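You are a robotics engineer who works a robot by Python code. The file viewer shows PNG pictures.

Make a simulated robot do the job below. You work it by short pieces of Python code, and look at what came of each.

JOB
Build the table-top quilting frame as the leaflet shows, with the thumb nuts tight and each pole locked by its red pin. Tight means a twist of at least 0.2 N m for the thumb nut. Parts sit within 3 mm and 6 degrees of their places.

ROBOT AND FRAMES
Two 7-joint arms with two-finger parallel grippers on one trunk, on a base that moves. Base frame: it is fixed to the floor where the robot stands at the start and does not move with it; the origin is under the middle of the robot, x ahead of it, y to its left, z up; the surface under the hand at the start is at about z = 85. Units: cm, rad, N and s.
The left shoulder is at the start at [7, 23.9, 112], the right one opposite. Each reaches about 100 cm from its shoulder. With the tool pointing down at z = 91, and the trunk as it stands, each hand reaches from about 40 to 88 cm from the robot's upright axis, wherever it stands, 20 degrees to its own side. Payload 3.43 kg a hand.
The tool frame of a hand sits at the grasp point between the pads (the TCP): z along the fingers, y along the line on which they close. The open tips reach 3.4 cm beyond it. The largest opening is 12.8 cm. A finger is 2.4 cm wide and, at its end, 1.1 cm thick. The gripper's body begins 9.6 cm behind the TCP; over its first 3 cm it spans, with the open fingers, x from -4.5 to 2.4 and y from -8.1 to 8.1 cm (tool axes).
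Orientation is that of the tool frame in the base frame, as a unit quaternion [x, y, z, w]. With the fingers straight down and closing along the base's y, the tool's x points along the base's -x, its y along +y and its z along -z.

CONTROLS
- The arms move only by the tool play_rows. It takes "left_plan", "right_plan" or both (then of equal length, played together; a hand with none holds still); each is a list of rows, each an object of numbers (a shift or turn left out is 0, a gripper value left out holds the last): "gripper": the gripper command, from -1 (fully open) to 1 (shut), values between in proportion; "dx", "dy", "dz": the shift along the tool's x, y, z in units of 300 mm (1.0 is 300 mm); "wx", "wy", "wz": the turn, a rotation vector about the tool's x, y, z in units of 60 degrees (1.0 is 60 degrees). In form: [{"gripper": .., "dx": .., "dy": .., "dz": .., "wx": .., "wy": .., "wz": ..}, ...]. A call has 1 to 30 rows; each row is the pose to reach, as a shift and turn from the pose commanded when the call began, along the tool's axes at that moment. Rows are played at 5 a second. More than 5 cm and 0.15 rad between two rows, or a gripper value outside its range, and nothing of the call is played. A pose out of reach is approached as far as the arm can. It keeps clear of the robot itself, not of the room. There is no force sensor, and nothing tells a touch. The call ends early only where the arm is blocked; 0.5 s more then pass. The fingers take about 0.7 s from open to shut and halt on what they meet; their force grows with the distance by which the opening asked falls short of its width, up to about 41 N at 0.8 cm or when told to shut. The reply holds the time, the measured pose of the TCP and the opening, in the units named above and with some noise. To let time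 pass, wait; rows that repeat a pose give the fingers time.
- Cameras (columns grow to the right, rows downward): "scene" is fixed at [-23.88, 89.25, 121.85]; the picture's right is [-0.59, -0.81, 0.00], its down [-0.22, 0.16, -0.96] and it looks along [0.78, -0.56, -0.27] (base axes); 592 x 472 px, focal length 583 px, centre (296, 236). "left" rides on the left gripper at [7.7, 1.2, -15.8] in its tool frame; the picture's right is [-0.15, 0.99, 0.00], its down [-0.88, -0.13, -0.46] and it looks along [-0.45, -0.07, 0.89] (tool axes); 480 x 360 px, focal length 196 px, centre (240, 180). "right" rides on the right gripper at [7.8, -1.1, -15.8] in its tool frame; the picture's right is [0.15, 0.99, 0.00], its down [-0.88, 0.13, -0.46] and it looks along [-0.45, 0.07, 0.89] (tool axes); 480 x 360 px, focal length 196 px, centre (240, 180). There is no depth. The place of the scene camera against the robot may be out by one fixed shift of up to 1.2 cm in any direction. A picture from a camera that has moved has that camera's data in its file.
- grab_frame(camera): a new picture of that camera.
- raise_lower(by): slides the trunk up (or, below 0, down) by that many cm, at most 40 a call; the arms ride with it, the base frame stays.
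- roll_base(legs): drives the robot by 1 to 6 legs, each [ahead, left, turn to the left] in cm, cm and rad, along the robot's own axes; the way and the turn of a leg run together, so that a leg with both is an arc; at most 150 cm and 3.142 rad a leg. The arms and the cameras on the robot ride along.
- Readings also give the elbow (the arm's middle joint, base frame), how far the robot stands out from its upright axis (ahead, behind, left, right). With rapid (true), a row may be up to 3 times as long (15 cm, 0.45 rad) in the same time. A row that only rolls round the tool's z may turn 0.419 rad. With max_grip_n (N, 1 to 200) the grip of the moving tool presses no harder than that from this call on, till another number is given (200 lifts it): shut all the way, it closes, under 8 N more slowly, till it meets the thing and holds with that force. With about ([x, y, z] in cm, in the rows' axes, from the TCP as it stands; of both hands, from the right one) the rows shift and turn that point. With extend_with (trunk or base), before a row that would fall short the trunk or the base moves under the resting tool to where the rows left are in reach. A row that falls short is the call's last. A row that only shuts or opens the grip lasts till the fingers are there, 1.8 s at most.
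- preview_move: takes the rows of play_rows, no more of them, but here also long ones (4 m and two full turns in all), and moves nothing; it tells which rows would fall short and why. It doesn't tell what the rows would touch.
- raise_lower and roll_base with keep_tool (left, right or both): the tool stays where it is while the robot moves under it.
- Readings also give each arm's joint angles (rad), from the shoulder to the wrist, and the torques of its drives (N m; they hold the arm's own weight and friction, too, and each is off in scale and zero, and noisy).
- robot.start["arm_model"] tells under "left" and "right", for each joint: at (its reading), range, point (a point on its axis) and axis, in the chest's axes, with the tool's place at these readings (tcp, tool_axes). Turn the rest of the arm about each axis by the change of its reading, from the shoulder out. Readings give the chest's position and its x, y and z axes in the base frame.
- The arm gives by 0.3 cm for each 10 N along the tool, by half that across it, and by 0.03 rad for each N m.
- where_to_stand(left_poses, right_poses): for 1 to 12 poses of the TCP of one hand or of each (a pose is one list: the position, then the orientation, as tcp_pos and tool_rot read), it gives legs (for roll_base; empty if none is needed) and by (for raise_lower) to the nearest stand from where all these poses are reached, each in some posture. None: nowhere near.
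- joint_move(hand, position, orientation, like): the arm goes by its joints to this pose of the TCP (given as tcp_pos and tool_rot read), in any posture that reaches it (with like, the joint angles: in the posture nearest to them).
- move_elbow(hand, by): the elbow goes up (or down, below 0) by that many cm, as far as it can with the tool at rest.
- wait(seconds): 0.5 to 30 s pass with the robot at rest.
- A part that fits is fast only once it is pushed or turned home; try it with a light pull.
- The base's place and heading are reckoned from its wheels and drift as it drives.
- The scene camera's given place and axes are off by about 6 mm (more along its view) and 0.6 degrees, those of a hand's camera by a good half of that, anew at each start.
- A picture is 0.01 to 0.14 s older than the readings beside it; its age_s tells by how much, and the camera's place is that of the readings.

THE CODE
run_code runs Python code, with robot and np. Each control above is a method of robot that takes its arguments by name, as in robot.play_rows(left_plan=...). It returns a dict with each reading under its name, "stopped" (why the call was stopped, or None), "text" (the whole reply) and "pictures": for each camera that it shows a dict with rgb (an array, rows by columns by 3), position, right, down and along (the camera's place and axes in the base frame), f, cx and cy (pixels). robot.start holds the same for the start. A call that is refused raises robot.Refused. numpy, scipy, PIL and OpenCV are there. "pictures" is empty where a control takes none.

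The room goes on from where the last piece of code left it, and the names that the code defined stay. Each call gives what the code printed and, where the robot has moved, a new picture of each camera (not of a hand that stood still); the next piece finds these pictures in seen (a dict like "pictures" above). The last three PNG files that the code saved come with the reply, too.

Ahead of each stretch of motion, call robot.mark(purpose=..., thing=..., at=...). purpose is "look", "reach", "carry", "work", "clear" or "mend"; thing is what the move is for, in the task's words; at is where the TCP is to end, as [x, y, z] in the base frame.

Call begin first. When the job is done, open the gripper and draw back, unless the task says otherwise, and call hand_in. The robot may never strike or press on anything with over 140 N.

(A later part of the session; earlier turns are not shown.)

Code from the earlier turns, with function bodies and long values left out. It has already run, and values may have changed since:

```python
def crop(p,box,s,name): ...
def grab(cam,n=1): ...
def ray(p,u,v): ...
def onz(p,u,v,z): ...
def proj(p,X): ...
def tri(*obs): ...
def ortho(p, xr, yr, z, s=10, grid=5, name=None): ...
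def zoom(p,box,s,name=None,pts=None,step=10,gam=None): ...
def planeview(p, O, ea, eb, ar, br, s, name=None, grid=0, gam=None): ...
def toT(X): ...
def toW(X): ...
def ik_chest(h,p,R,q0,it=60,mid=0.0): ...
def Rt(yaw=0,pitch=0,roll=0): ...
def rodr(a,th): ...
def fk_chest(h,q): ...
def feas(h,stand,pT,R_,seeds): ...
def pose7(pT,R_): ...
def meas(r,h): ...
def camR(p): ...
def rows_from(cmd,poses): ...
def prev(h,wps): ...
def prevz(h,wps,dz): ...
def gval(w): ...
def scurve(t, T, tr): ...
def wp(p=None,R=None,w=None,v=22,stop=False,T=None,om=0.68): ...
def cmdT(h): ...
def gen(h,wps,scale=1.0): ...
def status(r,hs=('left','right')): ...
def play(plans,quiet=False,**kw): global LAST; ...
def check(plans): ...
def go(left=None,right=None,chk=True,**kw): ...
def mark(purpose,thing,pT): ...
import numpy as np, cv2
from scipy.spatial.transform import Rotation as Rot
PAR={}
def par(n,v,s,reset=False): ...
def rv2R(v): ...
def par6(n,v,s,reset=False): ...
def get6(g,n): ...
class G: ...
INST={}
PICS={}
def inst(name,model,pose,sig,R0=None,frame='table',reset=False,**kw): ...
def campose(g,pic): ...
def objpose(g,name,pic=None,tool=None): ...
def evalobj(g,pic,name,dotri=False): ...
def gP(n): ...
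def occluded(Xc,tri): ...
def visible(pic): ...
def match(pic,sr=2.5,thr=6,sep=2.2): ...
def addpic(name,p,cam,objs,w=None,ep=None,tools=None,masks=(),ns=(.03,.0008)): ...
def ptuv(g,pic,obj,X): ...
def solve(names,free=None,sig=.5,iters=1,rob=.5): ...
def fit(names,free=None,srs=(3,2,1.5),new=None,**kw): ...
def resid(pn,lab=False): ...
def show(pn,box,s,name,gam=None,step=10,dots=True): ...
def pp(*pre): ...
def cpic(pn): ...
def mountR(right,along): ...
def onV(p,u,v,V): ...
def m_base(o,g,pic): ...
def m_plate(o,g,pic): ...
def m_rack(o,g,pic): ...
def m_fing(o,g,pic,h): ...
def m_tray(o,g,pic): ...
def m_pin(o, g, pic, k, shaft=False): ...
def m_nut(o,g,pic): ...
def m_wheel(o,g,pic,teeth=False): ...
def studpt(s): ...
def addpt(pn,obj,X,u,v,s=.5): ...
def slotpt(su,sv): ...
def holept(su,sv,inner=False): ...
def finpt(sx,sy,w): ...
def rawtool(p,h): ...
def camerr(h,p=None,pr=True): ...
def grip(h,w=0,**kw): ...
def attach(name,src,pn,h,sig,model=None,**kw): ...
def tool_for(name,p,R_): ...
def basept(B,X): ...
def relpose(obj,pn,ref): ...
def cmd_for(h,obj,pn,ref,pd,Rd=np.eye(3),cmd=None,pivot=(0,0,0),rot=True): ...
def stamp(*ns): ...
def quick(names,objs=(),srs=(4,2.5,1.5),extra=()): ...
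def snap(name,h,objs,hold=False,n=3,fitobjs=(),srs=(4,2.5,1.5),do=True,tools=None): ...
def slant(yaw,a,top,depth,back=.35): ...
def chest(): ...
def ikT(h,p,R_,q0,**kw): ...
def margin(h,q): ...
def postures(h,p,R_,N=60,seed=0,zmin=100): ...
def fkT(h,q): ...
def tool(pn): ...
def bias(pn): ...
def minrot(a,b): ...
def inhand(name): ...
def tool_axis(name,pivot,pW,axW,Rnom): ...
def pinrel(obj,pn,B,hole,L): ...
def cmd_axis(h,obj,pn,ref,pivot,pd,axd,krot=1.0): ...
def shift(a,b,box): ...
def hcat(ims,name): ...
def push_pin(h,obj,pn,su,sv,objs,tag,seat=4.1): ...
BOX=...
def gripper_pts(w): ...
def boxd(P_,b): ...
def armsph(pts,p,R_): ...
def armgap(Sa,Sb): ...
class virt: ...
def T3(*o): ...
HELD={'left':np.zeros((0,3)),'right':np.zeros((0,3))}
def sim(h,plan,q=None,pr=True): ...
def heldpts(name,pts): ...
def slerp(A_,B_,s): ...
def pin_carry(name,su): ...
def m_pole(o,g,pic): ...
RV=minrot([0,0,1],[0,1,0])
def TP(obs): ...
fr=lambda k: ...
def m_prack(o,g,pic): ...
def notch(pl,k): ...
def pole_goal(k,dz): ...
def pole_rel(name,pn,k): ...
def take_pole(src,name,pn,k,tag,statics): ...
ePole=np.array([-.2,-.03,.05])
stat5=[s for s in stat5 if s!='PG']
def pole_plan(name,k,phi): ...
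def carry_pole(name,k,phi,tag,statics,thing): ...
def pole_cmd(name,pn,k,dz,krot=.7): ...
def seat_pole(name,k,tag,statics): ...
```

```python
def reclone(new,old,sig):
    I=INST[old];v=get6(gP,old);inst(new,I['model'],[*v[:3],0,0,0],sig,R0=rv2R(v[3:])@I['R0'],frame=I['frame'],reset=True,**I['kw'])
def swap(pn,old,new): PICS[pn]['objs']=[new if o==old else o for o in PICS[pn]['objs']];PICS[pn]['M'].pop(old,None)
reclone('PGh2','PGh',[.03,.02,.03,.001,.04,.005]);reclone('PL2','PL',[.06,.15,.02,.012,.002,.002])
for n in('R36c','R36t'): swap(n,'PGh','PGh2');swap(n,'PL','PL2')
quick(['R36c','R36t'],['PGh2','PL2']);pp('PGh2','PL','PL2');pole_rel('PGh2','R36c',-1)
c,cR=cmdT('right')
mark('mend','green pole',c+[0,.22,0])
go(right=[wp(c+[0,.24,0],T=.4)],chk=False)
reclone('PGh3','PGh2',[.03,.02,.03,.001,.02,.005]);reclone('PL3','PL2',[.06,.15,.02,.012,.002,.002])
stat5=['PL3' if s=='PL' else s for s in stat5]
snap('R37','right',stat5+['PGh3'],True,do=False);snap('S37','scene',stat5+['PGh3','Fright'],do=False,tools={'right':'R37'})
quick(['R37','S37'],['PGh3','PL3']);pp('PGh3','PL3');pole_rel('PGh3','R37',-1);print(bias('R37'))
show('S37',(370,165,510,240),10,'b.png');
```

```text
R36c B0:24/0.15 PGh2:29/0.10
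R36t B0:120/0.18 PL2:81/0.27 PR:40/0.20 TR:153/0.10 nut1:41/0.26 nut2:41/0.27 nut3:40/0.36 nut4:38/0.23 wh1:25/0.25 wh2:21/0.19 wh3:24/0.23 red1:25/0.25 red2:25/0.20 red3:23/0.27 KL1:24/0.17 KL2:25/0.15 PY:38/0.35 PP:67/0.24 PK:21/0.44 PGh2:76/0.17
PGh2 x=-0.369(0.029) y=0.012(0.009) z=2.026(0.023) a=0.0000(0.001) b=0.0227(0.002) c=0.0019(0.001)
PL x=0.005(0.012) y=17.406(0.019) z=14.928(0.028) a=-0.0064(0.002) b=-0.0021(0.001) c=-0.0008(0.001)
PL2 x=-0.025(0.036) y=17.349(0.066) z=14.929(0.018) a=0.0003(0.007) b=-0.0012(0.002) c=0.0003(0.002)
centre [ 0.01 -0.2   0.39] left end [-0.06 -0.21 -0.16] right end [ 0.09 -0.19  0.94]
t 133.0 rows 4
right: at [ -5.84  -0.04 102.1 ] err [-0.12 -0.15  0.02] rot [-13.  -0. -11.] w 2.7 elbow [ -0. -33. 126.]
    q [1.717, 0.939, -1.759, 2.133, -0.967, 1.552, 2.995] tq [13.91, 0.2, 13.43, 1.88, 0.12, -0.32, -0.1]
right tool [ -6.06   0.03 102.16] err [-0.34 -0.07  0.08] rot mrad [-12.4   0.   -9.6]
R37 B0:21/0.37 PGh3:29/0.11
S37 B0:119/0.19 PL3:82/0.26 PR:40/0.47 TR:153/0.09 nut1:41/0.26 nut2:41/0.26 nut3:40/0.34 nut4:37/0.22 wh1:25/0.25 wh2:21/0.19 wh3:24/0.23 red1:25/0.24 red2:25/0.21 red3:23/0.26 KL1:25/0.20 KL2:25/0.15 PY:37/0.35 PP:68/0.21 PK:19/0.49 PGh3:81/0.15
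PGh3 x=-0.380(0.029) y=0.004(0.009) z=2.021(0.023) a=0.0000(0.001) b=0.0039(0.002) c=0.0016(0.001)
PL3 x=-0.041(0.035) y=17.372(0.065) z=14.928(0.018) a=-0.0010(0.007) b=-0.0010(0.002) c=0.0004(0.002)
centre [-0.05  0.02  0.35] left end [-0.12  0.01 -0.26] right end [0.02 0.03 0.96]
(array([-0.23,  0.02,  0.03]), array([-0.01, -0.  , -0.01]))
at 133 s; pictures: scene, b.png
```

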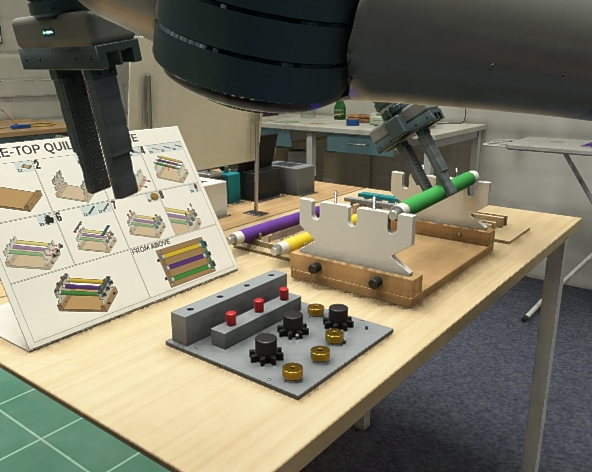

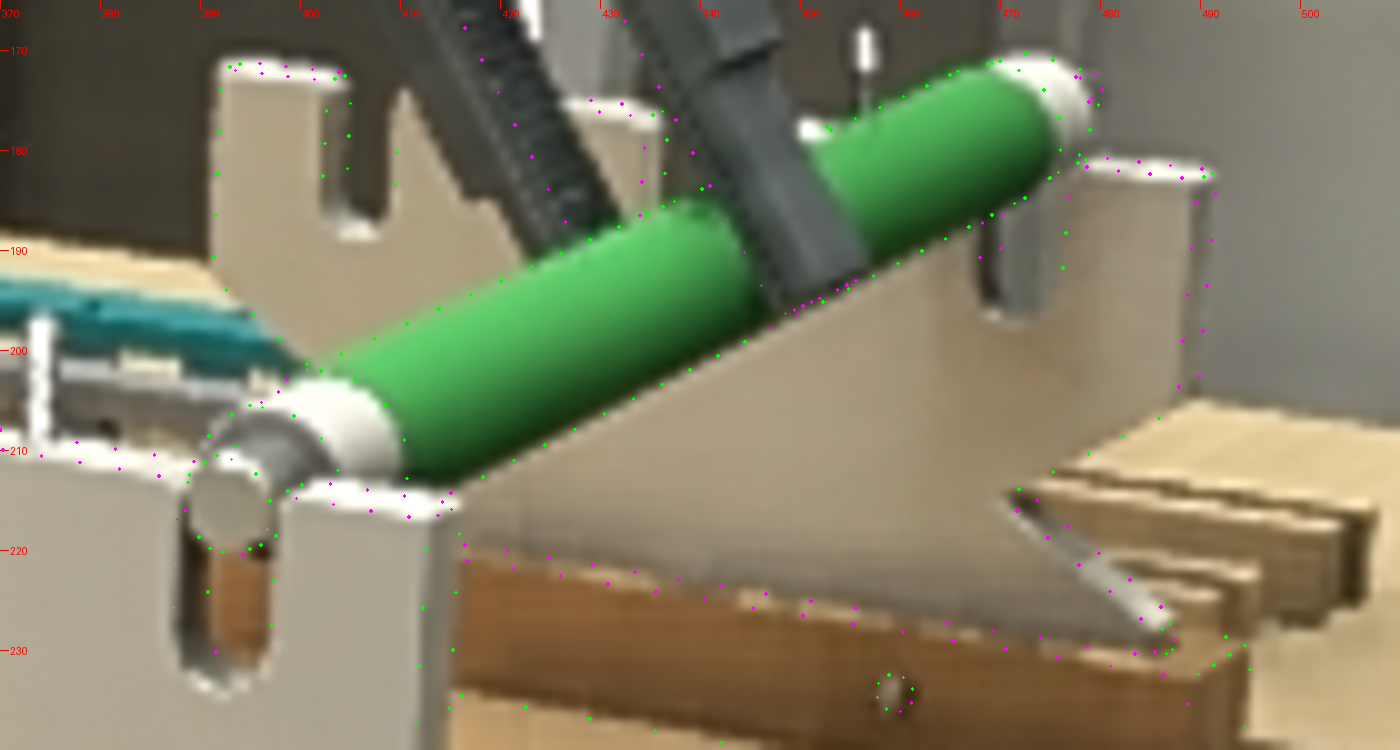

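```python
reclone('PR3','PR',[.06,.2,.02,.015,.002,.002])
for n in('R37','S37'): swap(n,'PR','PR3')
quick(['R37','S37'],['PGh3','PL3','PR3']);pp('PR3')
c,cR=cmdT('right')
go(right=[wp(c+[.05,.06,.5],T=.4)],chk=False)
reclone('PGh4','PGh3',[.03,.02,.03,.001,.01,.005]);reclone('PL4','PL',[.06,.15,.02,.012,.002,.002]);reclone('PR4','PR',[.06,.15,.02,.012,.002,.002])
st=[{'PL3':'PL4','PR':'PR4'}.get(s,s) for s in stat5]
snap('R38','right',st+['PGh4'],True,do=False);snap('S38','scene',st+['PGh4','Fright'],do=False,tools={'right':'R38'})
quick(['R38','S38'],['PGh4','PL4','PR4']);pp('PGh4','PL4','PR4');pole_rel('PGh4','R38',-1);print(bias('R38'))
for a in(R36t,S37,S38): print('left plate',shift(R36s,a,(296,192,322,226)),'right plate',shift(R36s,a,(388,166,408,190)),shift(R36s,a,(478,176,496,200)))
show('S38',(370,165,510,240),10,'b.png');
```

```text
R37 B0:21/0.37 PGh3:29/0.11
S37 B0:134/0.18 PL3:82/0.26 PR3:44/0.19 TR:153/0.09 nut1:41/0.26 nut2:41/0.26 nut3:40/0.34 nut4:37/0.22 wh1:25/0.25 wh2:21/0.19 wh3:24/0.23 red1:25/0.24 red2:25/0.21 red3:23/0.26 KL1:25/0.20 KL2:25/0.15 PY:37/0.35 PP:68/0.21 PK:19/0.49 PGh3:81/0.15
PR3 x=0.058(0.042) y=-17.122(0.097) z=14.912(0.018) a=-0.0078(0.012) b=-0.0004(0.002) c=0.0004(0.002)
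t 134.4 rows 4
right: at [ -5.83   0.11 102.63] err [-0.17 -0.05  0.05] rot [ 1.  1. -3.] w 2.7 elbow [ -0. -33. 125.]
    q [1.723, 0.941, -1.751, 2.131, -0.956, 1.555, 2.985] tq [15.4, -0.1, 13.5, 1.42, 0.62, 0.09, 0.28]
right tool [ -5.8    0.34 102.66] err [-0.14  0.17  0.08] rot mrad [-0.6 -0.7 -0.7]
R38 B0:21/0.08 PGh4:27/0.15
S38 B0:122/0.18 PL4:87/0.24 PR4:37/0.19 TR:153/0.10 nut1:41/0.25 nut2:41/0.26 nut3:40/0.37 nut4:38/0.23 wh1:25/0.25 wh2:21/0.20 wh3:24/0.24 red1:25/0.26 red2:25/0.21 red3:23/0.26 KL1:25/0.19 KL2:25/0.12 PY:36/0.38 PP:68/0.23 PK:19/0.44 PGh4:83/0.20
PGh4 x=-0.374(0.029) y=0.011(0.010) z=2.034(0.023) a=-0.0000(0.001) b=-0.0024(0.002) c=-0.0014(0.001)
PL4 x=-0.040(0.035) y=17.343(0.064) z=14.928(0.017) a=-0.0009(0.007) b=-0.0010(0.002) c=0.0007(0.002)
PR4 x=0.021(0.041) y=-17.266(0.090) z=14.906(0.019) a=0.0009(0.012) b=-0.0007(0.002) c=0.0000(0.002)
centre [0.03 0.22 0.87] left end [-0.21  0.22  0.5 ] right end [0.27 0.23 1.24]
(array([-0.18,  0.15,  0.06]), array([-0., -0., -0.]))
left plate (array([0.23, 0.02]), 0.992) right plate (array([ 0.07, -0.06]), 0.996) (array([ 0.13, -0.07]), 0.961)
left plate (array([0.21, 0.02]), 0.994) right plate (array([-0.43,  0.06]), 0.988) (array([-0.37,  0.02]), 0.956)
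left plate (array([0.25, 0.05]), 0.992) right plate (array([ 0.06, -0.02]), 0.997) (array([-0.05, -0.11]), 0.982)
at 134 s; pictures: scene, right, b.png
```

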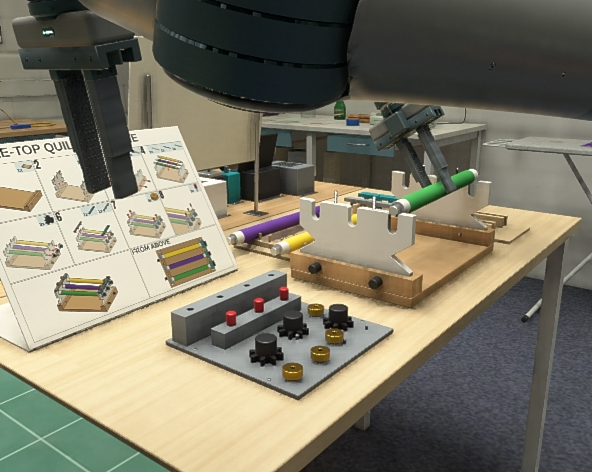

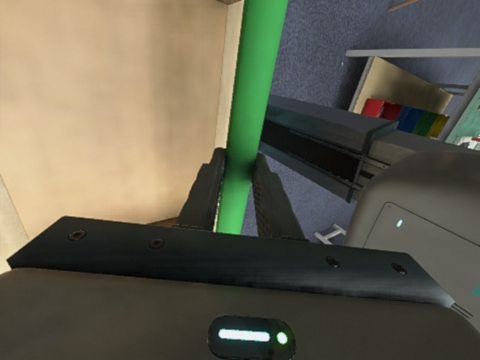

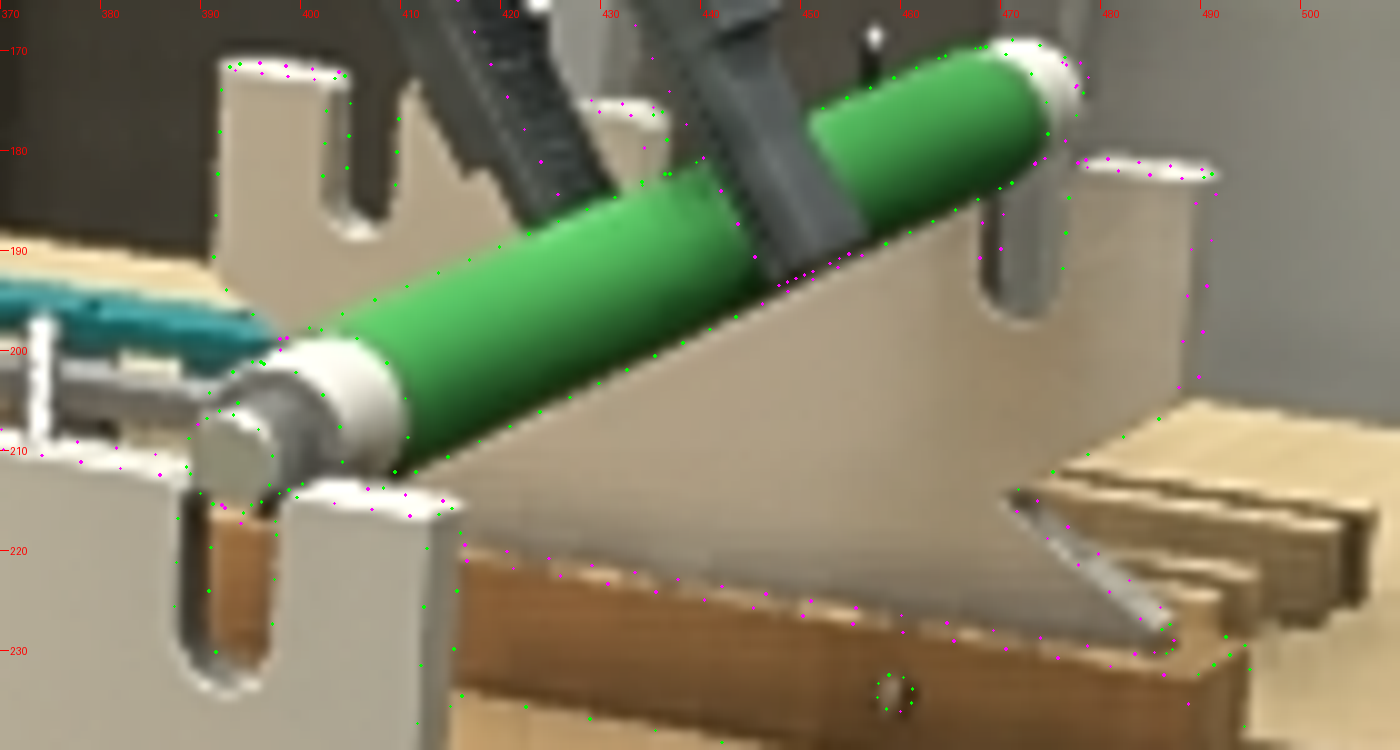

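```python
def pole_cmd(name,pn,k,dz,krot=.7,dv=0.):
    cg,ax=pole_goal(k,dz);pic=PICS[pn];p,R_=objpose(gP,name,pic,campose(gP,pic)[2]);D=rv2R(Rot.from_matrix(minrot(R_[:,2],ax)).as_rotvec()*krot)
    return cmd_for('right',name,pn,None,cg+ax*dv,D@R_)
mark('carry','green pole',cmdT('right')[0]-[0,0,3.3])
p1,R1_=pole_cmd('PGh4','R38',-1,.15,1.0,dv=.2)
go(right=[wp(p1,R1_,T=.6)])
def look_pole(name,tag,st,k,fo=()):
    snap('R'+tag,'right',st+[name],True,do=False);snap('S'+tag,'scene',st+[name,'Fright'],do=False,tools={'right':'R'+tag})
    quick(['R'+tag,'S'+tag],fo);d=pole_rel(name,'R'+tag,k);print(bias('R'+tag));return d
reclone('PGh5','PGh4',[.03,.02,.03,.001,.01,.005])
look_pole('PGh5','39',st,-1,['PGh5']);pp('PGh5')
print('left plate',shift(R36s,S39,(296,192,322,226)),'right plate',shift(R36s,S39,(388,166,408,190)),shift(R36s,S39,(478,176,496,200)))
show('S39',(370,165,510,240),10,'b.png');
```

```text
t 135.5 rows 5
right: at [ -5.83   0.04 101.93] err [-0.14 -0.05  0.08] rot [-1. -2. -4.] w 2.7 elbow [ -1. -33. 125.]
    q [1.707, 0.958, -1.751, 2.14, -0.972, 1.532, 2.978] tq [15.09, 0.03, 13.14, 2.25, 0.26, 0.08, 0.1]
right tool [ -5.95   0.19 102.01] err [-0.26  0.1   0.16] rot mrad [ 0.6 -1.4 -0.5]
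R39 B0:25/0.37 PGh5:29/0.13
S39 B0:121/0.17 PL4:80/0.25 PR4:36/0.23 TR:153/0.09 nut1:41/0.26 nut2:42/0.26 nut3:40/0.38 nut4:38/0.22 wh1:25/0.25 wh2:20/0.18 wh3:24/0.24 red1:25/0.25 red2:25/0.21 red3:23/0.25 KL1:25/0.19 KL2:25/0.15 PY:37/0.39 PP:68/0.23 PK:19/0.46 PGh5:77/0.24
centre [-0.02  0.15  0.2 ] left end [-0.06  0.15  0.14] right end [0.01 0.15 0.26]
(array([-0.21,  0.1 ,  0.11]), array([ 0., -0., -0.]))
PGh5 x=-0.380(0.029) y=0.007(0.010) z=2.037(0.023) a=0.0000(0.001) b=0.0043(0.002) c=0.0008(0.001)
left plate (array([0.38, 0.01]), 0.99) right plate (array([ 0.13, -0.02]), 0.995) (array([ 0.38, -0.18]), 0.936)
at 135 s; pictures: scene, right, b.png
```

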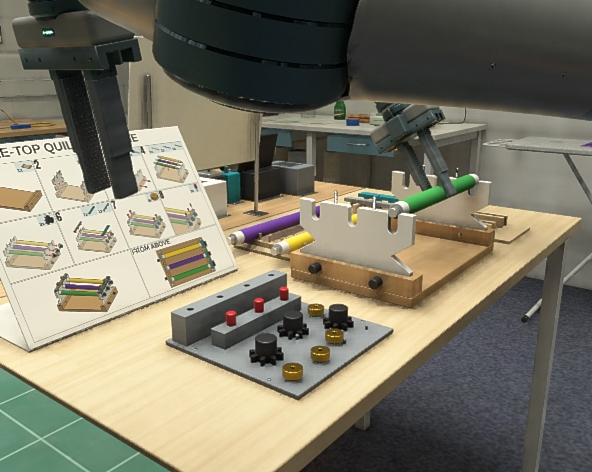

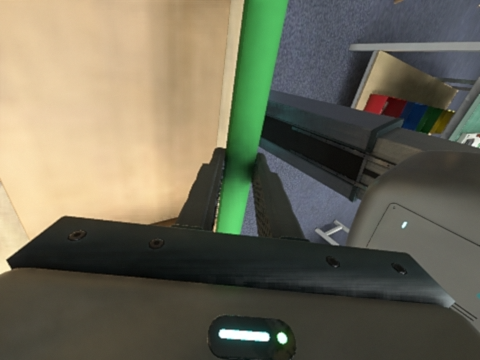

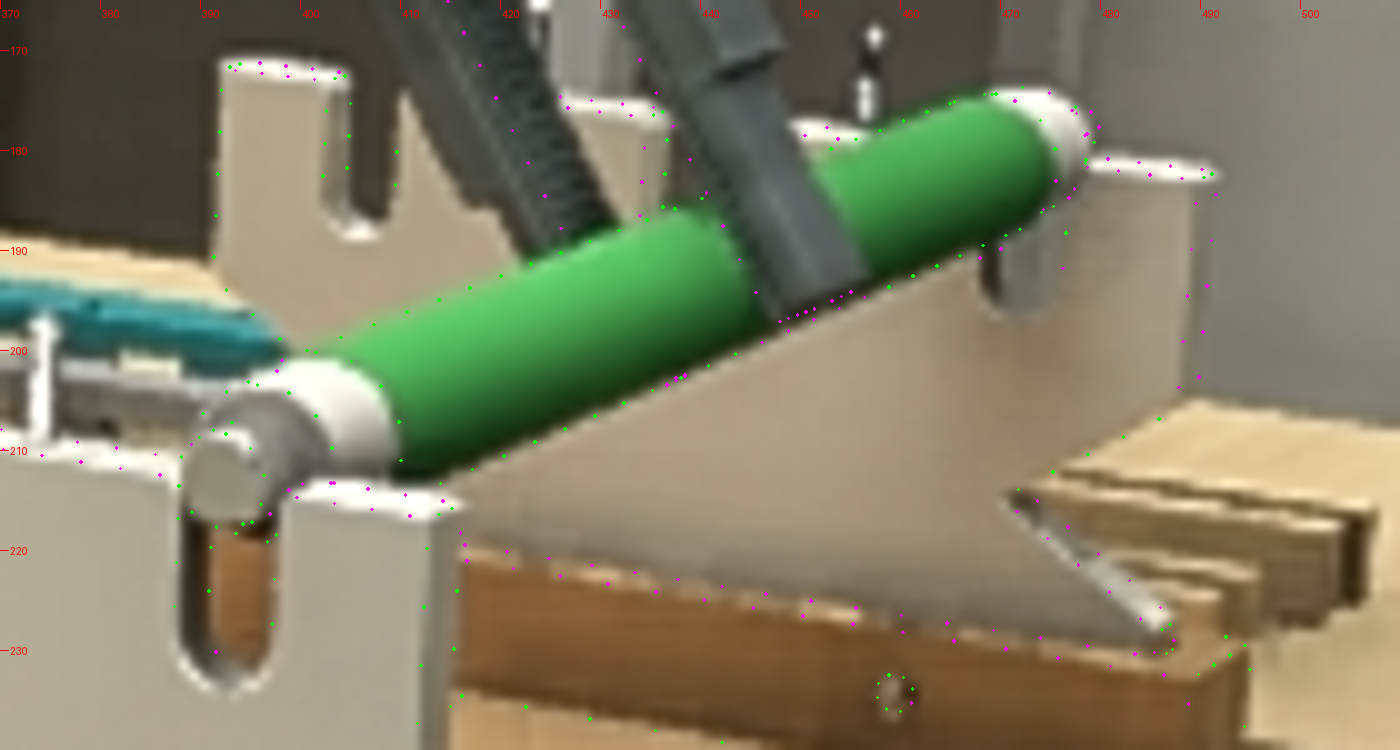

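```python
p2,R2_=pole_cmd('PGh5','R39',-1,-2.65,.5,dv=.15)
go(right=[wp(p2,R2_,v=3.5)])
reclone('PGh6','PGh5',[.03,.02,.03,.001,.01,.005])
look_pole('PGh6','40',st,-1,['PGh6']);pp('PGh6')
print('left plate',shift(R36s,S40,(296,192,322,226)),'right plate',shift(R36s,S40,(388,166,408,190)))
show('S40',(370,165,510,240),10,'b.png');
```

```text
t 136.8 rows 6
right: at [-5.79 -0.02 99.17] err [-0.11 -0.11  0.17] rot [-3. -0. -1.] w 2.7 elbow [ -0. -33. 124.]
    q [1.653, 0.953, -1.777, 2.131, -1.033, 1.494, 2.955] tq [14.58, 1.15, 12.45, 2.0, 0.0, -0.06, 0.23]
right tool [-5.79  0.14 99.22] err [-0.11  0.05  0.22] rot mrad [-1.8  0.4 -0.4]
R40 B0:16/0.07 PGh6:30/0.13
S40 B0:118/0.17 PL4:83/0.24 PR4:32/0.24 TR:152/0.09 nut1:41/0.25 nut2:41/0.26 nut3:40/0.36 nut4:38/0.21 wh1:25/0.25 wh2:22/0.20 wh3:24/0.23 red1:25/0.24 red2:25/0.20 red3:23/0.26 KL1:25/0.17 KL2:25/0.13 PY:38/0.36 PP:67/0.22 PK:19/0.47 PGh6:66/0.20
centre [ 0.09  0.09 -2.59] left end [ 0.09  0.09 -2.61] right end [ 0.08  0.09 -2.56]
(array([-0.11,  0.04,  0.19]), array([-0., -0., -0.]))
PGh6 x=-0.376(0.029) y=0.010(0.010) z=2.048(0.025) a=-0.0000(0.001) b=-0.0027(0.002) c=-0.0009(0.001)
left plate (array([0.34, 0.01]), 0.99) right plate (array([-0.11,  0.  ]), 0.946)
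at 137 s; pictures: scene, right, b.png
```

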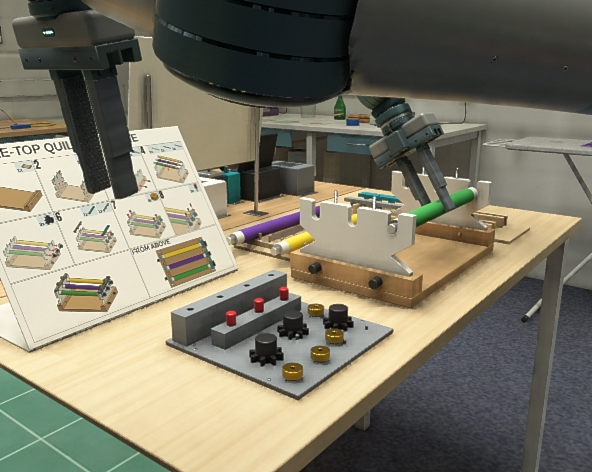

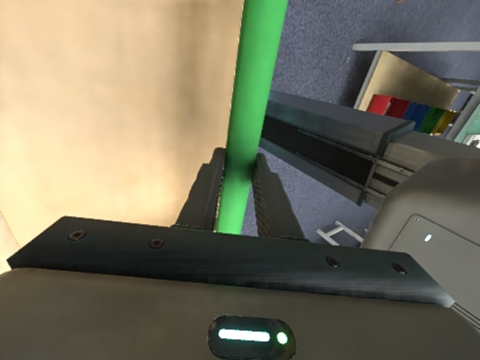

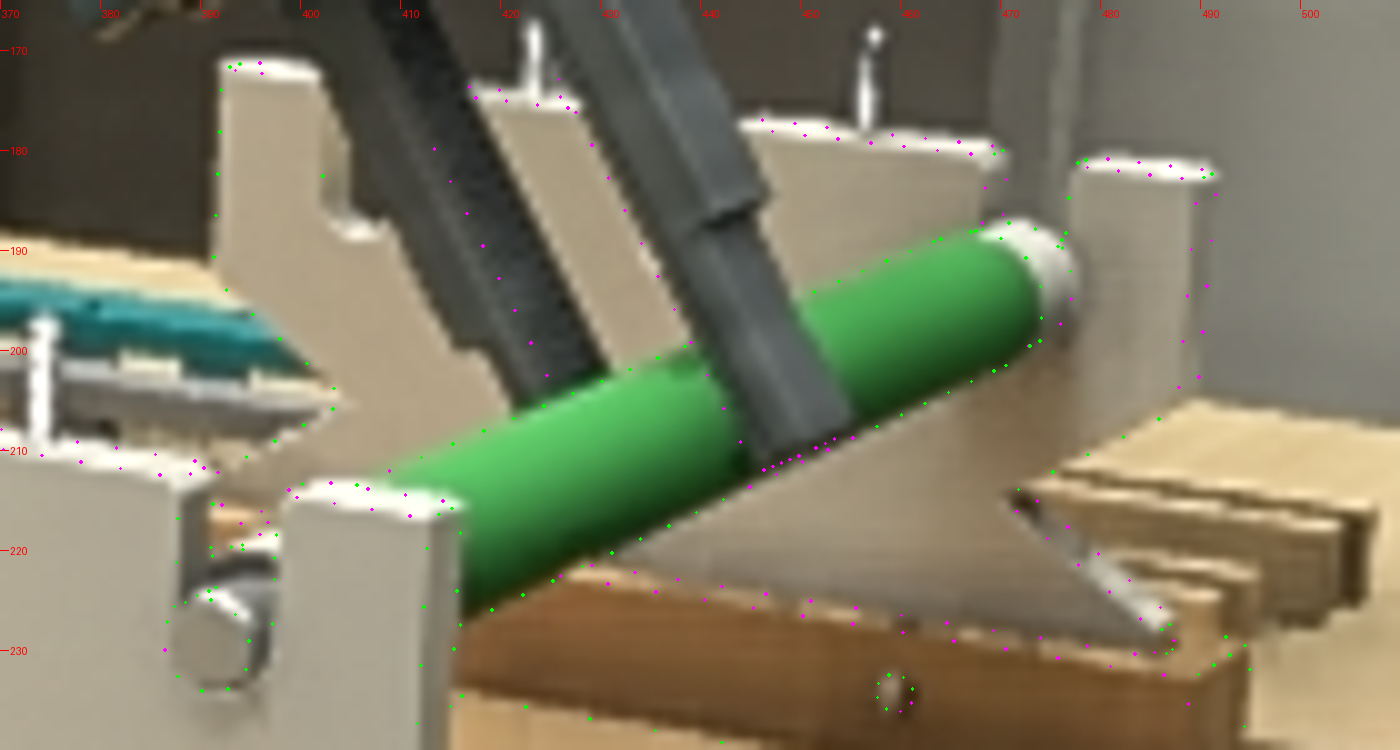

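```python
HELD['right']=np.zeros((0,3))
reclone('PL5','PL4',[.05,.08,.02,.008,.002,.002]);reclone('PR5','PR4',[.05,.08,.02,.008,.002,.002])
def pole_inst(name,k): inst(name,'pole',[k*7.5,0.03,14.92-2.57,0,0,0],[.06,.1,.04,.002,0,.003],R0=RV,frame='B0',reset=True)
pole_inst('QG',-1);BOX['QG']=([-8.5,-19.3,96],[-5.5,18.6,99.0])
stat6=[{'PL4':'PL5','PR4':'PR5'}.get(s,s) for s in st]+['QG']
def to_pole(src,tag,statics,thing,prevthing):
    c,cR=cmdT('right');pG,RG=objpose(gP,src);g=pG+[0,-.1,2.15];Rg=rv2R([0,0,PAR[src+'.c']])@Rt(90);e=np.array([-.17,-.02,-.03]);er=np.array([-.003,0,.001])
    mark('clear',prevthing,c-cR[:,2]*5)
    go(right=[wp(w=4.4,T=.25,stop=True),wp(c-cR[:,2]*4,v=14)],chk=False,quiet=True)
    plan=gen('right',[wp(c-cR[:,2]*7.5,v=20),wp([max(16,g[0]-5),g[1],104.5],slerp(cR,Rg,.8),v=23),wp(g-e+[0,0,6.5],rv2R(-er)@Rg,v=20),wp(g-e,v=9)]);sim('right',plan);check({'right':plan})
    mark('reach',thing,g);play({'right':plan})
    snap(tag,'right',statics);print('tool - goal',tool(tag)[0]-g,bias(tag))
to_pole('PP','R41',stat6,'purple pole','green pole')
show('R41',(100,0,480,250),3.7,'a.png');
```

```text
right 15 rows; margin (0.09, 7, 0) q end [ 1.5   0.67 -1.68  1.17 -1.56  1.41  2.36] elbow [  5. -22. 120.] {'fing-poles': (0.0, 12), 'fing-table': (2.2, 14)}
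t 142.5 rows 15
right: at [30.71 -1.14 90.8 ] err [-0.22  0.03  0.24] rot [-5. -1.  4.] w 4.42 elbow [  5. -23. 121.]
    q [1.56, 0.679, -1.787, 1.201, -1.499, 1.356, 2.37] tq [20.38, 2.55, 13.97, 0.37, -0.08, -0.06, 0.28]
right tool [30.7  -1.04 90.64] err [-0.23  0.14  0.08] rot mrad [-2.4 -0.1  3.1]
R41 B0:18/0.19 PY:31/0.58 PP:34/0.12 PK:62/0.22 Fright:40/0.07
tool - goal [-0.07  0.14  0.14] (array([-0.24,  0.12,  0.11]), array([-0.,  0.,  0.]))
at 143 s; pictures: scene, right, a.png
```

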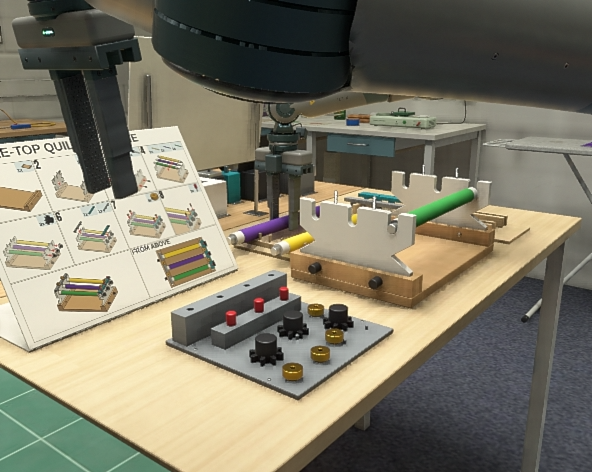

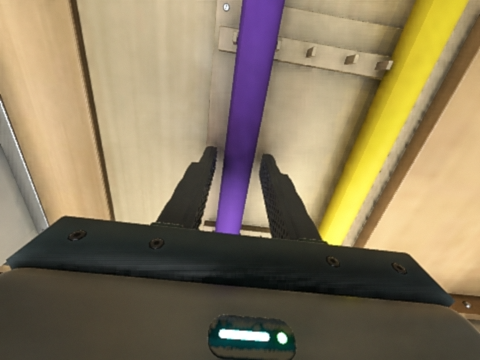

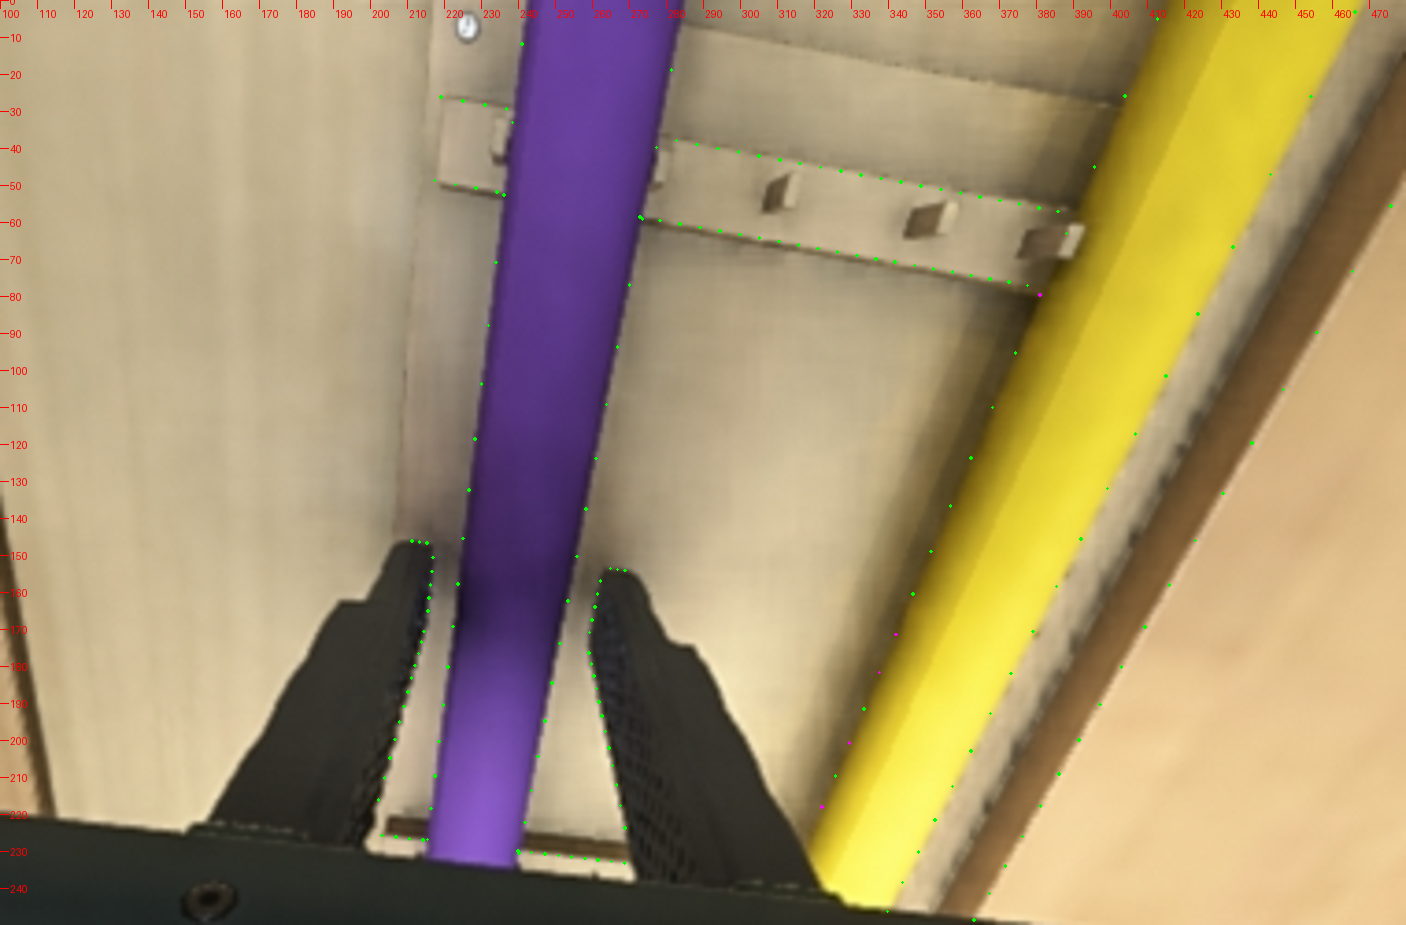

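```python
PLn,PRn='PL5','PR5'
def pole_goal(k,dz,tilt=0.):
    a,b=notch(PLn,k),notch(PRn,k); ax=(a-b)/np.linalg.norm(a-b); ax=ax-[0,0,tilt];return (a+b)/2+[0,0,dz],ax/np.linalg.norm(ax)
def pole_cmd(name,pn,k,dz,krot=.7,dv=0.,tilt=0.,tilt0=0.):
    cg,ax=pole_goal(k,dz,tilt);ax0=pole_goal(k,dz,tilt0)[1];pic=PICS[pn];p,R_=objpose(gP,name,pic,campose(gP,pic)[2])
    D=minrot(ax0,ax)@rv2R(Rot.from_matrix(minrot(R_[:,2],ax0)).as_rotvec()*krot)
    return cmd_for('right',name,pn,None,cg+ax*dv,D@R_)
TILT=.04
def take_pole(src,name,k,phi,tag,statics,thing):
    grip('right',0)
    pic=snap(tag+'a','right',statics,True);
    attach(name,src,tag+'a','right',[.02,.04,.05,.002,.004,.003]);par(name+'.y',.01,.03,True)
    I=INST[name];ax=I['R0'][:,2].copy();I['R0']=minrot(ax,ax*[1,0,1])@I['R0'];pic['objs'].append(name);quick([tag+'a'],[name],srs=(3,1.5));pp(name)
    HELD['right']=heldpts(name,[[0,0,z] for z in np.linspace(-19.6,18,30)])
    cg,ax=pole_goal(k,2.3,TILT);Rn=rv2R([0,np.radians(phi),0])@Rt(90);tp,tR=tool_axis(name,[0,0,0],cg-ax*.25,ax,Rn);c,cR=cmdT('right');tp=tp-np.array([-.2,.1,.03])
    plan=gen('right',[wp(c+[0,0,3],v=8),wp([min(c[0],21)-1,tp[1],108],slerp(cR,tR,.4),v=20),wp([tp[0]+.2,tp[1],108],tR,v=22),wp(tp,v=8)])
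    sim('right',plan);check({'right':plan+[(plan[-1][0]-[0,0,4.8],plan[-1][1],0)]})
    mark('carry',thing,tp-[0,0,4.9]);play({'right':plan})
    look_pole(name,tag[1:]+'b',statics,k,[name]);pp(name)
def seat_pole(name,k,tag,statics):
    pn=tag+'b'
    p1,R1_=pole_cmd(name,pn,k,.85,.7,-.25,TILT,TILT);p2,_=pole_cmd(name,pn,k,.8,.7,.2,TILT,TILT);p3,R3_=pole_cmd(name,pn,k,.05,.7,.2,0,TILT)
    go(right=[wp(p1,R1_,v=3,T=.4,stop=True),wp(p2,T=.3,stop=True),wp(p3,R3_,T=.4)])
    reclone(name+'2',name,[.03,.02,.03,.001,.01,.005]);d=look_pole(name+'2',tag[1:]+'c',statics,k,[name+'2']);pp(name+'2')
    p,R_=objpose(gP,name+'2',PICS[tag+'c'],tool(tag+'c'))
    if d[2]>.35 or abs(R_[2,2])>.012: print('CAUGHT?');return
    p2,R2_=pole_cmd(name+'2',tag+'c',k,-2.68,.4,dv=d[1]-.05)
    go(right=[wp(p2,R2_,v=3.5)])
    look_pole(name+'2',tag[1:]+'d',statics,k)
stat6=[s for s in stat6 if s!='PP']
take_pole('PP','PPh',0,24,'R42',stat6,'purple pole')
show('S42b',(330,155,510,240),8,'b.png');
```

```text
t 143.1 rows 1
right: at [30.88 -1.16 90.71] err [-0.05  0.02  0.15] rot [-6.  0.  3.] w 2.7 elbow [  5. -23. 121.]
    q [1.559, 0.677, -1.785, 1.196, -1.497, 1.356, 2.365] tq [20.02, 1.41, 13.54, 0.48, -0.12, 0.05, 0.23]
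right tool [30.77 -1.09 90.74] err [-0.16  0.08  0.18] rot mrad [-0.2  1.3  3.6]
R42a B0:18/0.34 PY:38/0.36 PK:53/0.24
R42a B0:18/0.34 PY:38/0.36 PK:53/0.24 PPh:29/0.12
PPh x=0.007(0.020) y=0.007(0.011) z=2.302(0.046) a=0.0000(0.002) b=0.0007(0.004) c=0.0021(0.001)
right 15 rows; margin (0.08, 7, 11) q end [ 1.78  0.88 -1.76  1.98 -1.06  1.63  2.92] elbow [  1. -31. 128.] {'fing-table': (2.5, 0), 'fing-poles': (0.0, 0), 'held-poles': (0.0, 0), 'held-PLstud': (0.0, 13), 'held-PRstud': (0.7, 14), 'held-PL': (1.5, 14), 'held-PR': (2.9, 14)}
t 146.5 rows 15
right: at [  1.49   0.06 104.62] err [-0.13 -0.16  0.17] rot [ 1.  1. -4.] w 2.7 elbow [  0. -32. 128.]
    q [1.777, 0.901, -1.735, 1.997, -1.056, 1.637, 2.937] tq [16.21, 0.31, 13.72, 0.64, 0.2, -0.1, 0.17]
right tool [  1.36   0.18 104.56] err [-0.26 -0.05  0.11] rot mrad [-0.6 -1.1 -5.3]
R42b B0:50/0.37 PL5:4/0.14 PR5:3/0.23 PY:35/0.23 PK:33/0.39 QG:37/0.20 PPh:27/0.13
S42b B0:121/0.17 PL5:85/0.24 PR5:36/0.23 TR:152/0.09 nut1:40/0.25 nut2:41/0.26 nut3:40/0.38 nut4:38/0.19 wh1:25/0.21 wh2:21/0.17 wh3:24/0.24 red1:25/0.23 red2:25/0.19 red3:23/0.26 KL1:25/0.12 KL2:25/0.14 PY:40/0.47 PK:34/0.40 QG:72/0.26 PPh:91/0.22
centre [-0.07 -0.36  2.5 ] left end [ 0.03 -0.37  1.86] right end [-0.17 -0.35  3.15]
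(array([-0.29, -0.02,  0.17]), array([ 0.,  0., -0.]))
PPh x=0.006(0.019) y=0.011(0.010) z=2.243(0.022) a=0.0000(0.002) b=-0.0018(0.001) c=0.0022(0.001)
at 147 s; pictures: scene, right, b.png
```

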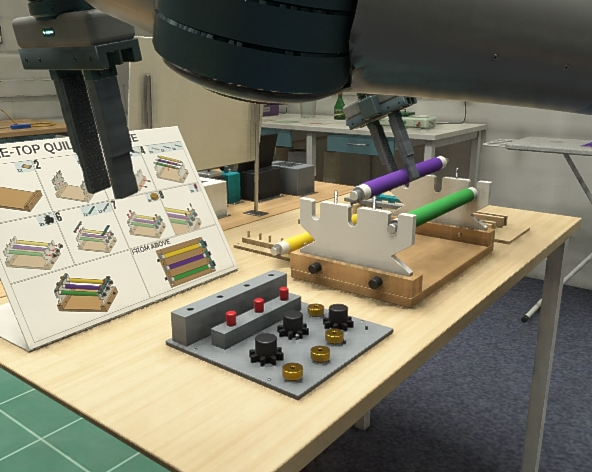

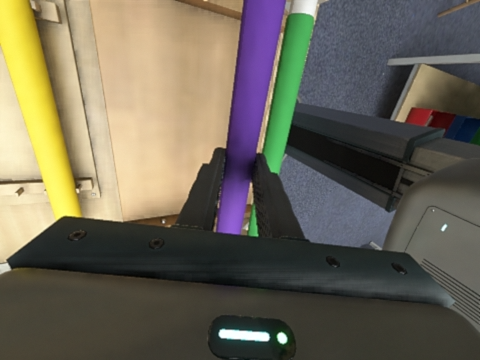

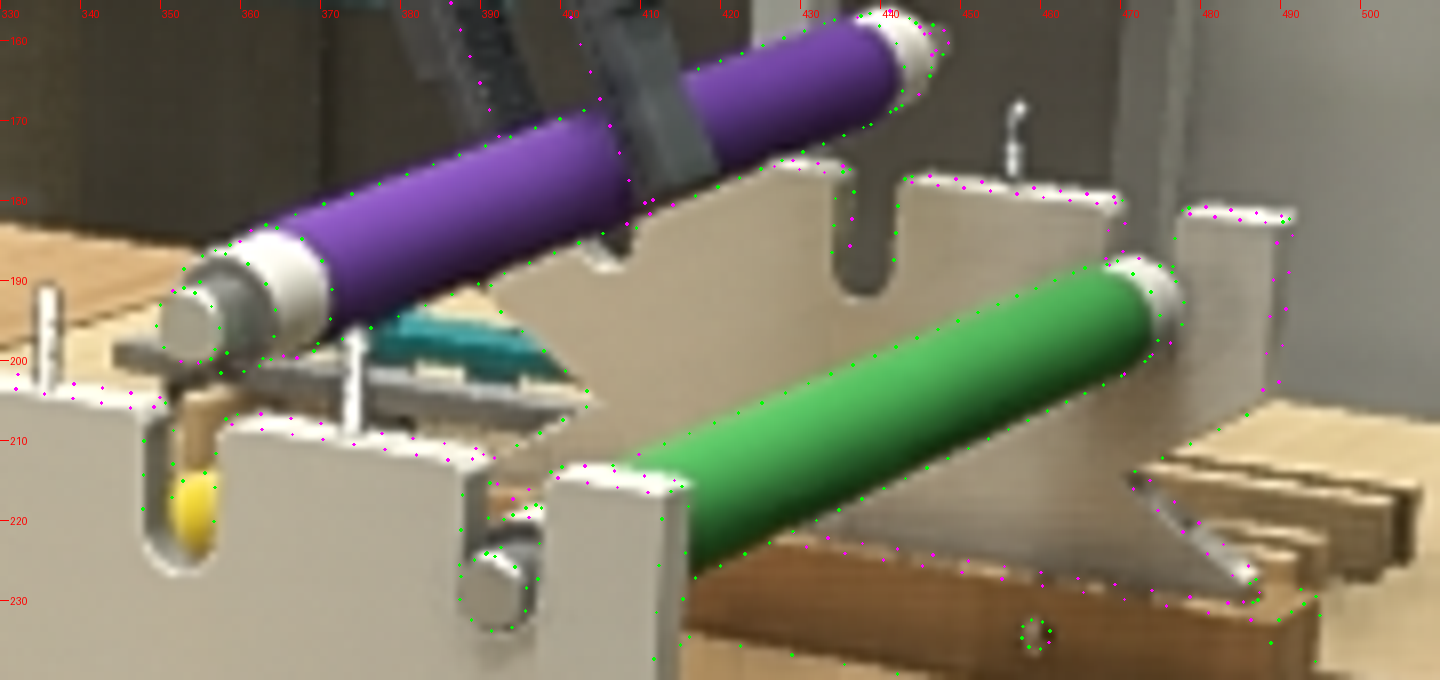

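```python
seat_pole('PPh',0,'R42',stat6)
show([n for n in PICS if n in('S42c','S42d')][-1],(330,155,510,240),8,'b.png');
```

```text
t 149.4 rows 12
right: at [  1.55   0.57 102.01] err [-0.14 -0.14  0.01] rot [-0.  1. -0.] w 2.7 elbow [  0. -32. 126.]
    q [1.726, 0.908, -1.738, 1.995, -1.096, 1.585, 2.902] tq [16.11, 0.55, 14.64, 0.8, 0.23, -0.02, 0.21]
right tool [  1.58   0.72 102.08] err [-0.1   0.01  0.09] rot mrad [ 0.6  0.1 -0.6]
R42c B0:51/0.31 PL5:7/0.17 PY:29/0.19 PK:18/0.22 QG:31/0.15 PPh2:31/0.14
S42c B0:119/0.17 PL5:81/0.25 PR5:29/0.28 TR:153/0.09 nut1:40/0.25 nut2:42/0.26 nut3:40/0.38 nut4:38/0.19 wh1:25/0.22 wh2:21/0.16 wh3:24/0.22 red1:25/0.24 red2:25/0.20 red3:23/0.26 KL1:25/0.13 KL2:25/0.14 PY:40/0.44 PK:33/0.41 QG:72/0.34 PPh2:73/0.26
centre [ 0.09  0.21 -0.08] left end [ 0.07  0.21 -0.12] right end [ 0.11  0.21 -0.03]
(array([-0.2 , -0.  ,  0.06]), array([-0.,  0., -0.]))
PPh2 x=0.000(0.028) y=0.006(0.009) z=2.261(0.018) a=0.0000(0.001) b=0.0007(0.002) c=0.0006(0.001)
t 150.9 rows 6
right: at [ 1.53  0.69 99.49] err [-0.07  0.03  0.09] rot [-2. -1.  2.] w 2.7 elbow [  1. -32. 126.]
    q [1.71, 0.904, -1.784, 1.998, -1.127, 1.539, 2.887] tq [15.84, 0.29, 14.46, 1.58, 0.15, -0.07, 0.22]
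right tool [ 1.37  0.68 99.63] err [-0.23  0.02  0.23] rot mrad [-2.1  1.2  0.3]
R42d B0:52/0.25 PY:23/0.16 PK:15/0.29 QG:28/0.10 PPh2:31/0.12
S42d B0:119/0.17 PL5:81/0.25 PR5:32/0.29 TR:152/0.10 nut1:39/0.26 nut2:42/0.26 nut3:40/0.39 nut4:37/0.13 wh1:25/0.21 wh2:20/0.16 wh3:24/0.23 red1:25/0.24 red2:25/0.19 red3:23/0.25 KL1:25/0.15 KL2:25/0.16 PY:37/0.46 PK:33/0.46 QG:72/0.34 PPh2:54/0.26
centre [-0.02  0.21 -2.55] left end [-0.05  0.21 -2.59] right end [ 0.01  0.21 -2.51]
(array([-0.22,  0.04,  0.19]), array([-0.,  0., -0.]))
at 151 s; pictures: scene, right, b.png
```

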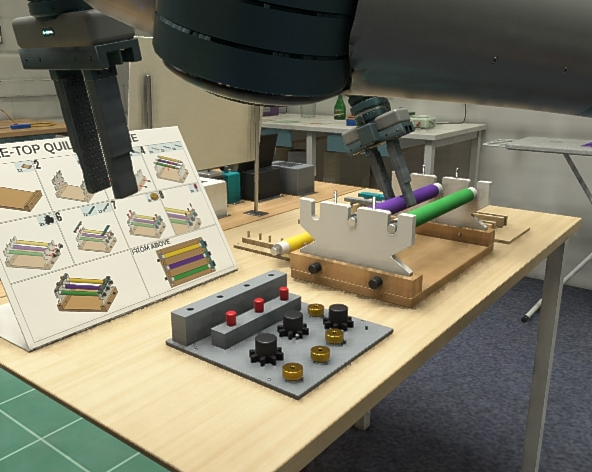

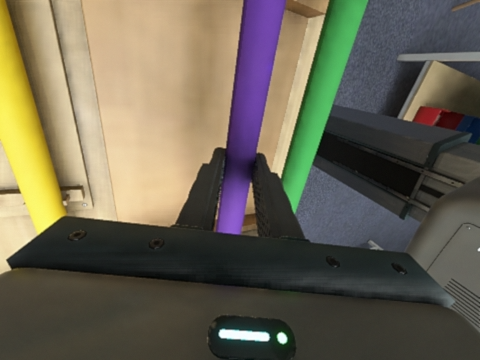

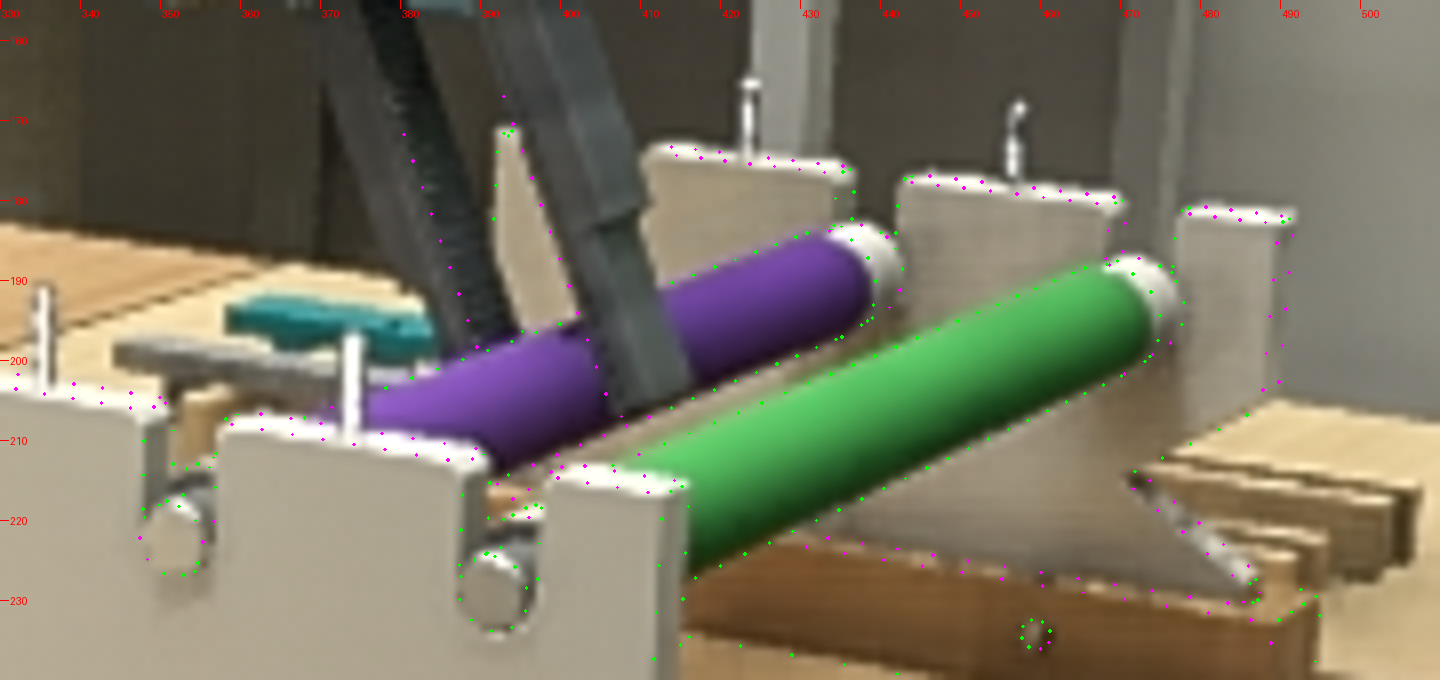

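```python
HELD['right']=np.zeros((0,3))
pole_inst('QP',0);BOX['QP']=([-1,-19.3,96],[2,18.6,99.0]);stat6+=['QP']
to_pole('PY','R43',stat6,'yellow pole','purple pole')
assert np.abs(tool('R43')[0]-objpose(gP,'PY')[0]-[0,-.1,2.15]).max()<.35
stat6=[s for s in stat6 if s!='PY']
take_pole('PY','PYh',1,12,'R44',stat6,'yellow pole')
show('S44b',(290,150,470,235),8,'b.png');
```

```text
right 11 rows; margin (0.15, 7, 0) q end [ 1.59  0.85 -1.81  1.7  -1.59  1.34  2.71] elbow [  2. -30. 122.] {'fing-poles': (0.0, 8), 'fing-base': (2.1, 10), 'fing-table': (2.2, 10)}
t 155.6 rows 11
right: at [18.78 -1.22 90.64] err [-0.18 -0.09  0.06] rot [-3.  3.  2.] w 4.39 elbow [  2. -30. 122.]
    q [1.62, 0.857, -1.841, 1.719, -1.574, 1.333, 2.714] tq [17.53, 1.29, 14.05, 4.09, -0.15, 0.06, 0.23]
right tool [18.73 -1.11 90.65] err [-0.23  0.01  0.08] rot mrad [-4.6  4.7  1.1]
R43 B0:28/0.48 PY:34/0.37 PK:80/0.26 Fright:40/0.09
tool - goal [-0.02  0.01  0.1 ] (array([-0.19, -0.01,  0.07]), array([-0.,  0., -0.]))
t 156.2 rows 1
right: at [18.78 -1.23 90.63] err [-0.18 -0.1   0.05] rot [-3. -3.  3.] w 2.69 elbow [  2. -30. 122.]
    q [1.62, 0.859, -1.841, 1.721, -1.576, 1.332, 2.714] tq [16.96, 0.89, 14.4, 0.88, -0.26, 0.14, 0.09]
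right tool [18.66 -1.12 90.67] err [-0.31  0.01  0.09] rot mrad [0.5 0.8 2.7]
R44a B0:27/0.23 PK:81/0.26
R44a B0:27/0.23 PK:81/0.26 PYh:31/0.29
PYh x=-0.112(0.020) y=0.007(0.012) z=2.224(0.047) a=0.0000(0.002) b=-0.0002(0.004) c=0.0002(0.002)
right 12 rows; margin (0.15, 7, 9) q end [ 1.83  0.86 -1.76  1.89 -1.22  1.62  2.85] elbow [  1. -30. 129.] {'fing-table': (2.5, 0), 'fing-poles': (0.0, 0), 'held-poles': (0.0, 0), 'held-PL': (1.6, 11), 'held-PR': (2.9, 11)}
t 159.0 rows 12
right: at [  8.42  -0.01 104.56] err [-0.22 -0.17  0.02] rot [-1. -1. -2.] w 2.69 elbow [  1. -31. 129.]
    q [1.819, 0.88, -1.742, 1.909, -1.229, 1.63, 2.866] tq [16.31, -0.15, 14.57, 1.02, 0.02, 0.04, 0.25]
right tool [  8.35   0.15 104.57] err [-0.29 -0.02  0.03] rot mrad [-2.2  0.2 -1. ]
R44b B0:73/0.17 PR5:19/0.60 PK:134/0.14 QG:62/0.17 QP:32/0.17 PYh:31/0.22
S44b B0:121/0.16 PL5:81/0.26 PR5:44/0.20 TR:153/0.09 nut1:40/0.25 nut2:43/0.26 nut3:40/0.39 nut4:38/0.20 wh1:25/0.21 wh2:21/0.19 wh3:24/0.23 red1:25/0.23 red2:25/0.21 red3:23/0.27 KL1:25/0.13 KL2:25/0.14 PK:56/0.41 QG:72/0.33 QP:64/0.23 PYh:94/0.28
centre [-0.06 -0.34  2.3 ] left end [-0.02 -0.35  1.62] right end [-0.11 -0.33  2.98]
(array([-0.26,  0.02,  0.06]), array([-0., -0., -0.]))
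PYh x=-0.109(0.019) y=0.008(0.010) z=2.261(0.022) a=-0.0000(0.002) b=-0.0020(0.001) c=-0.0005(0.001)
at 159 s; pictures: scene, right, b.png
```

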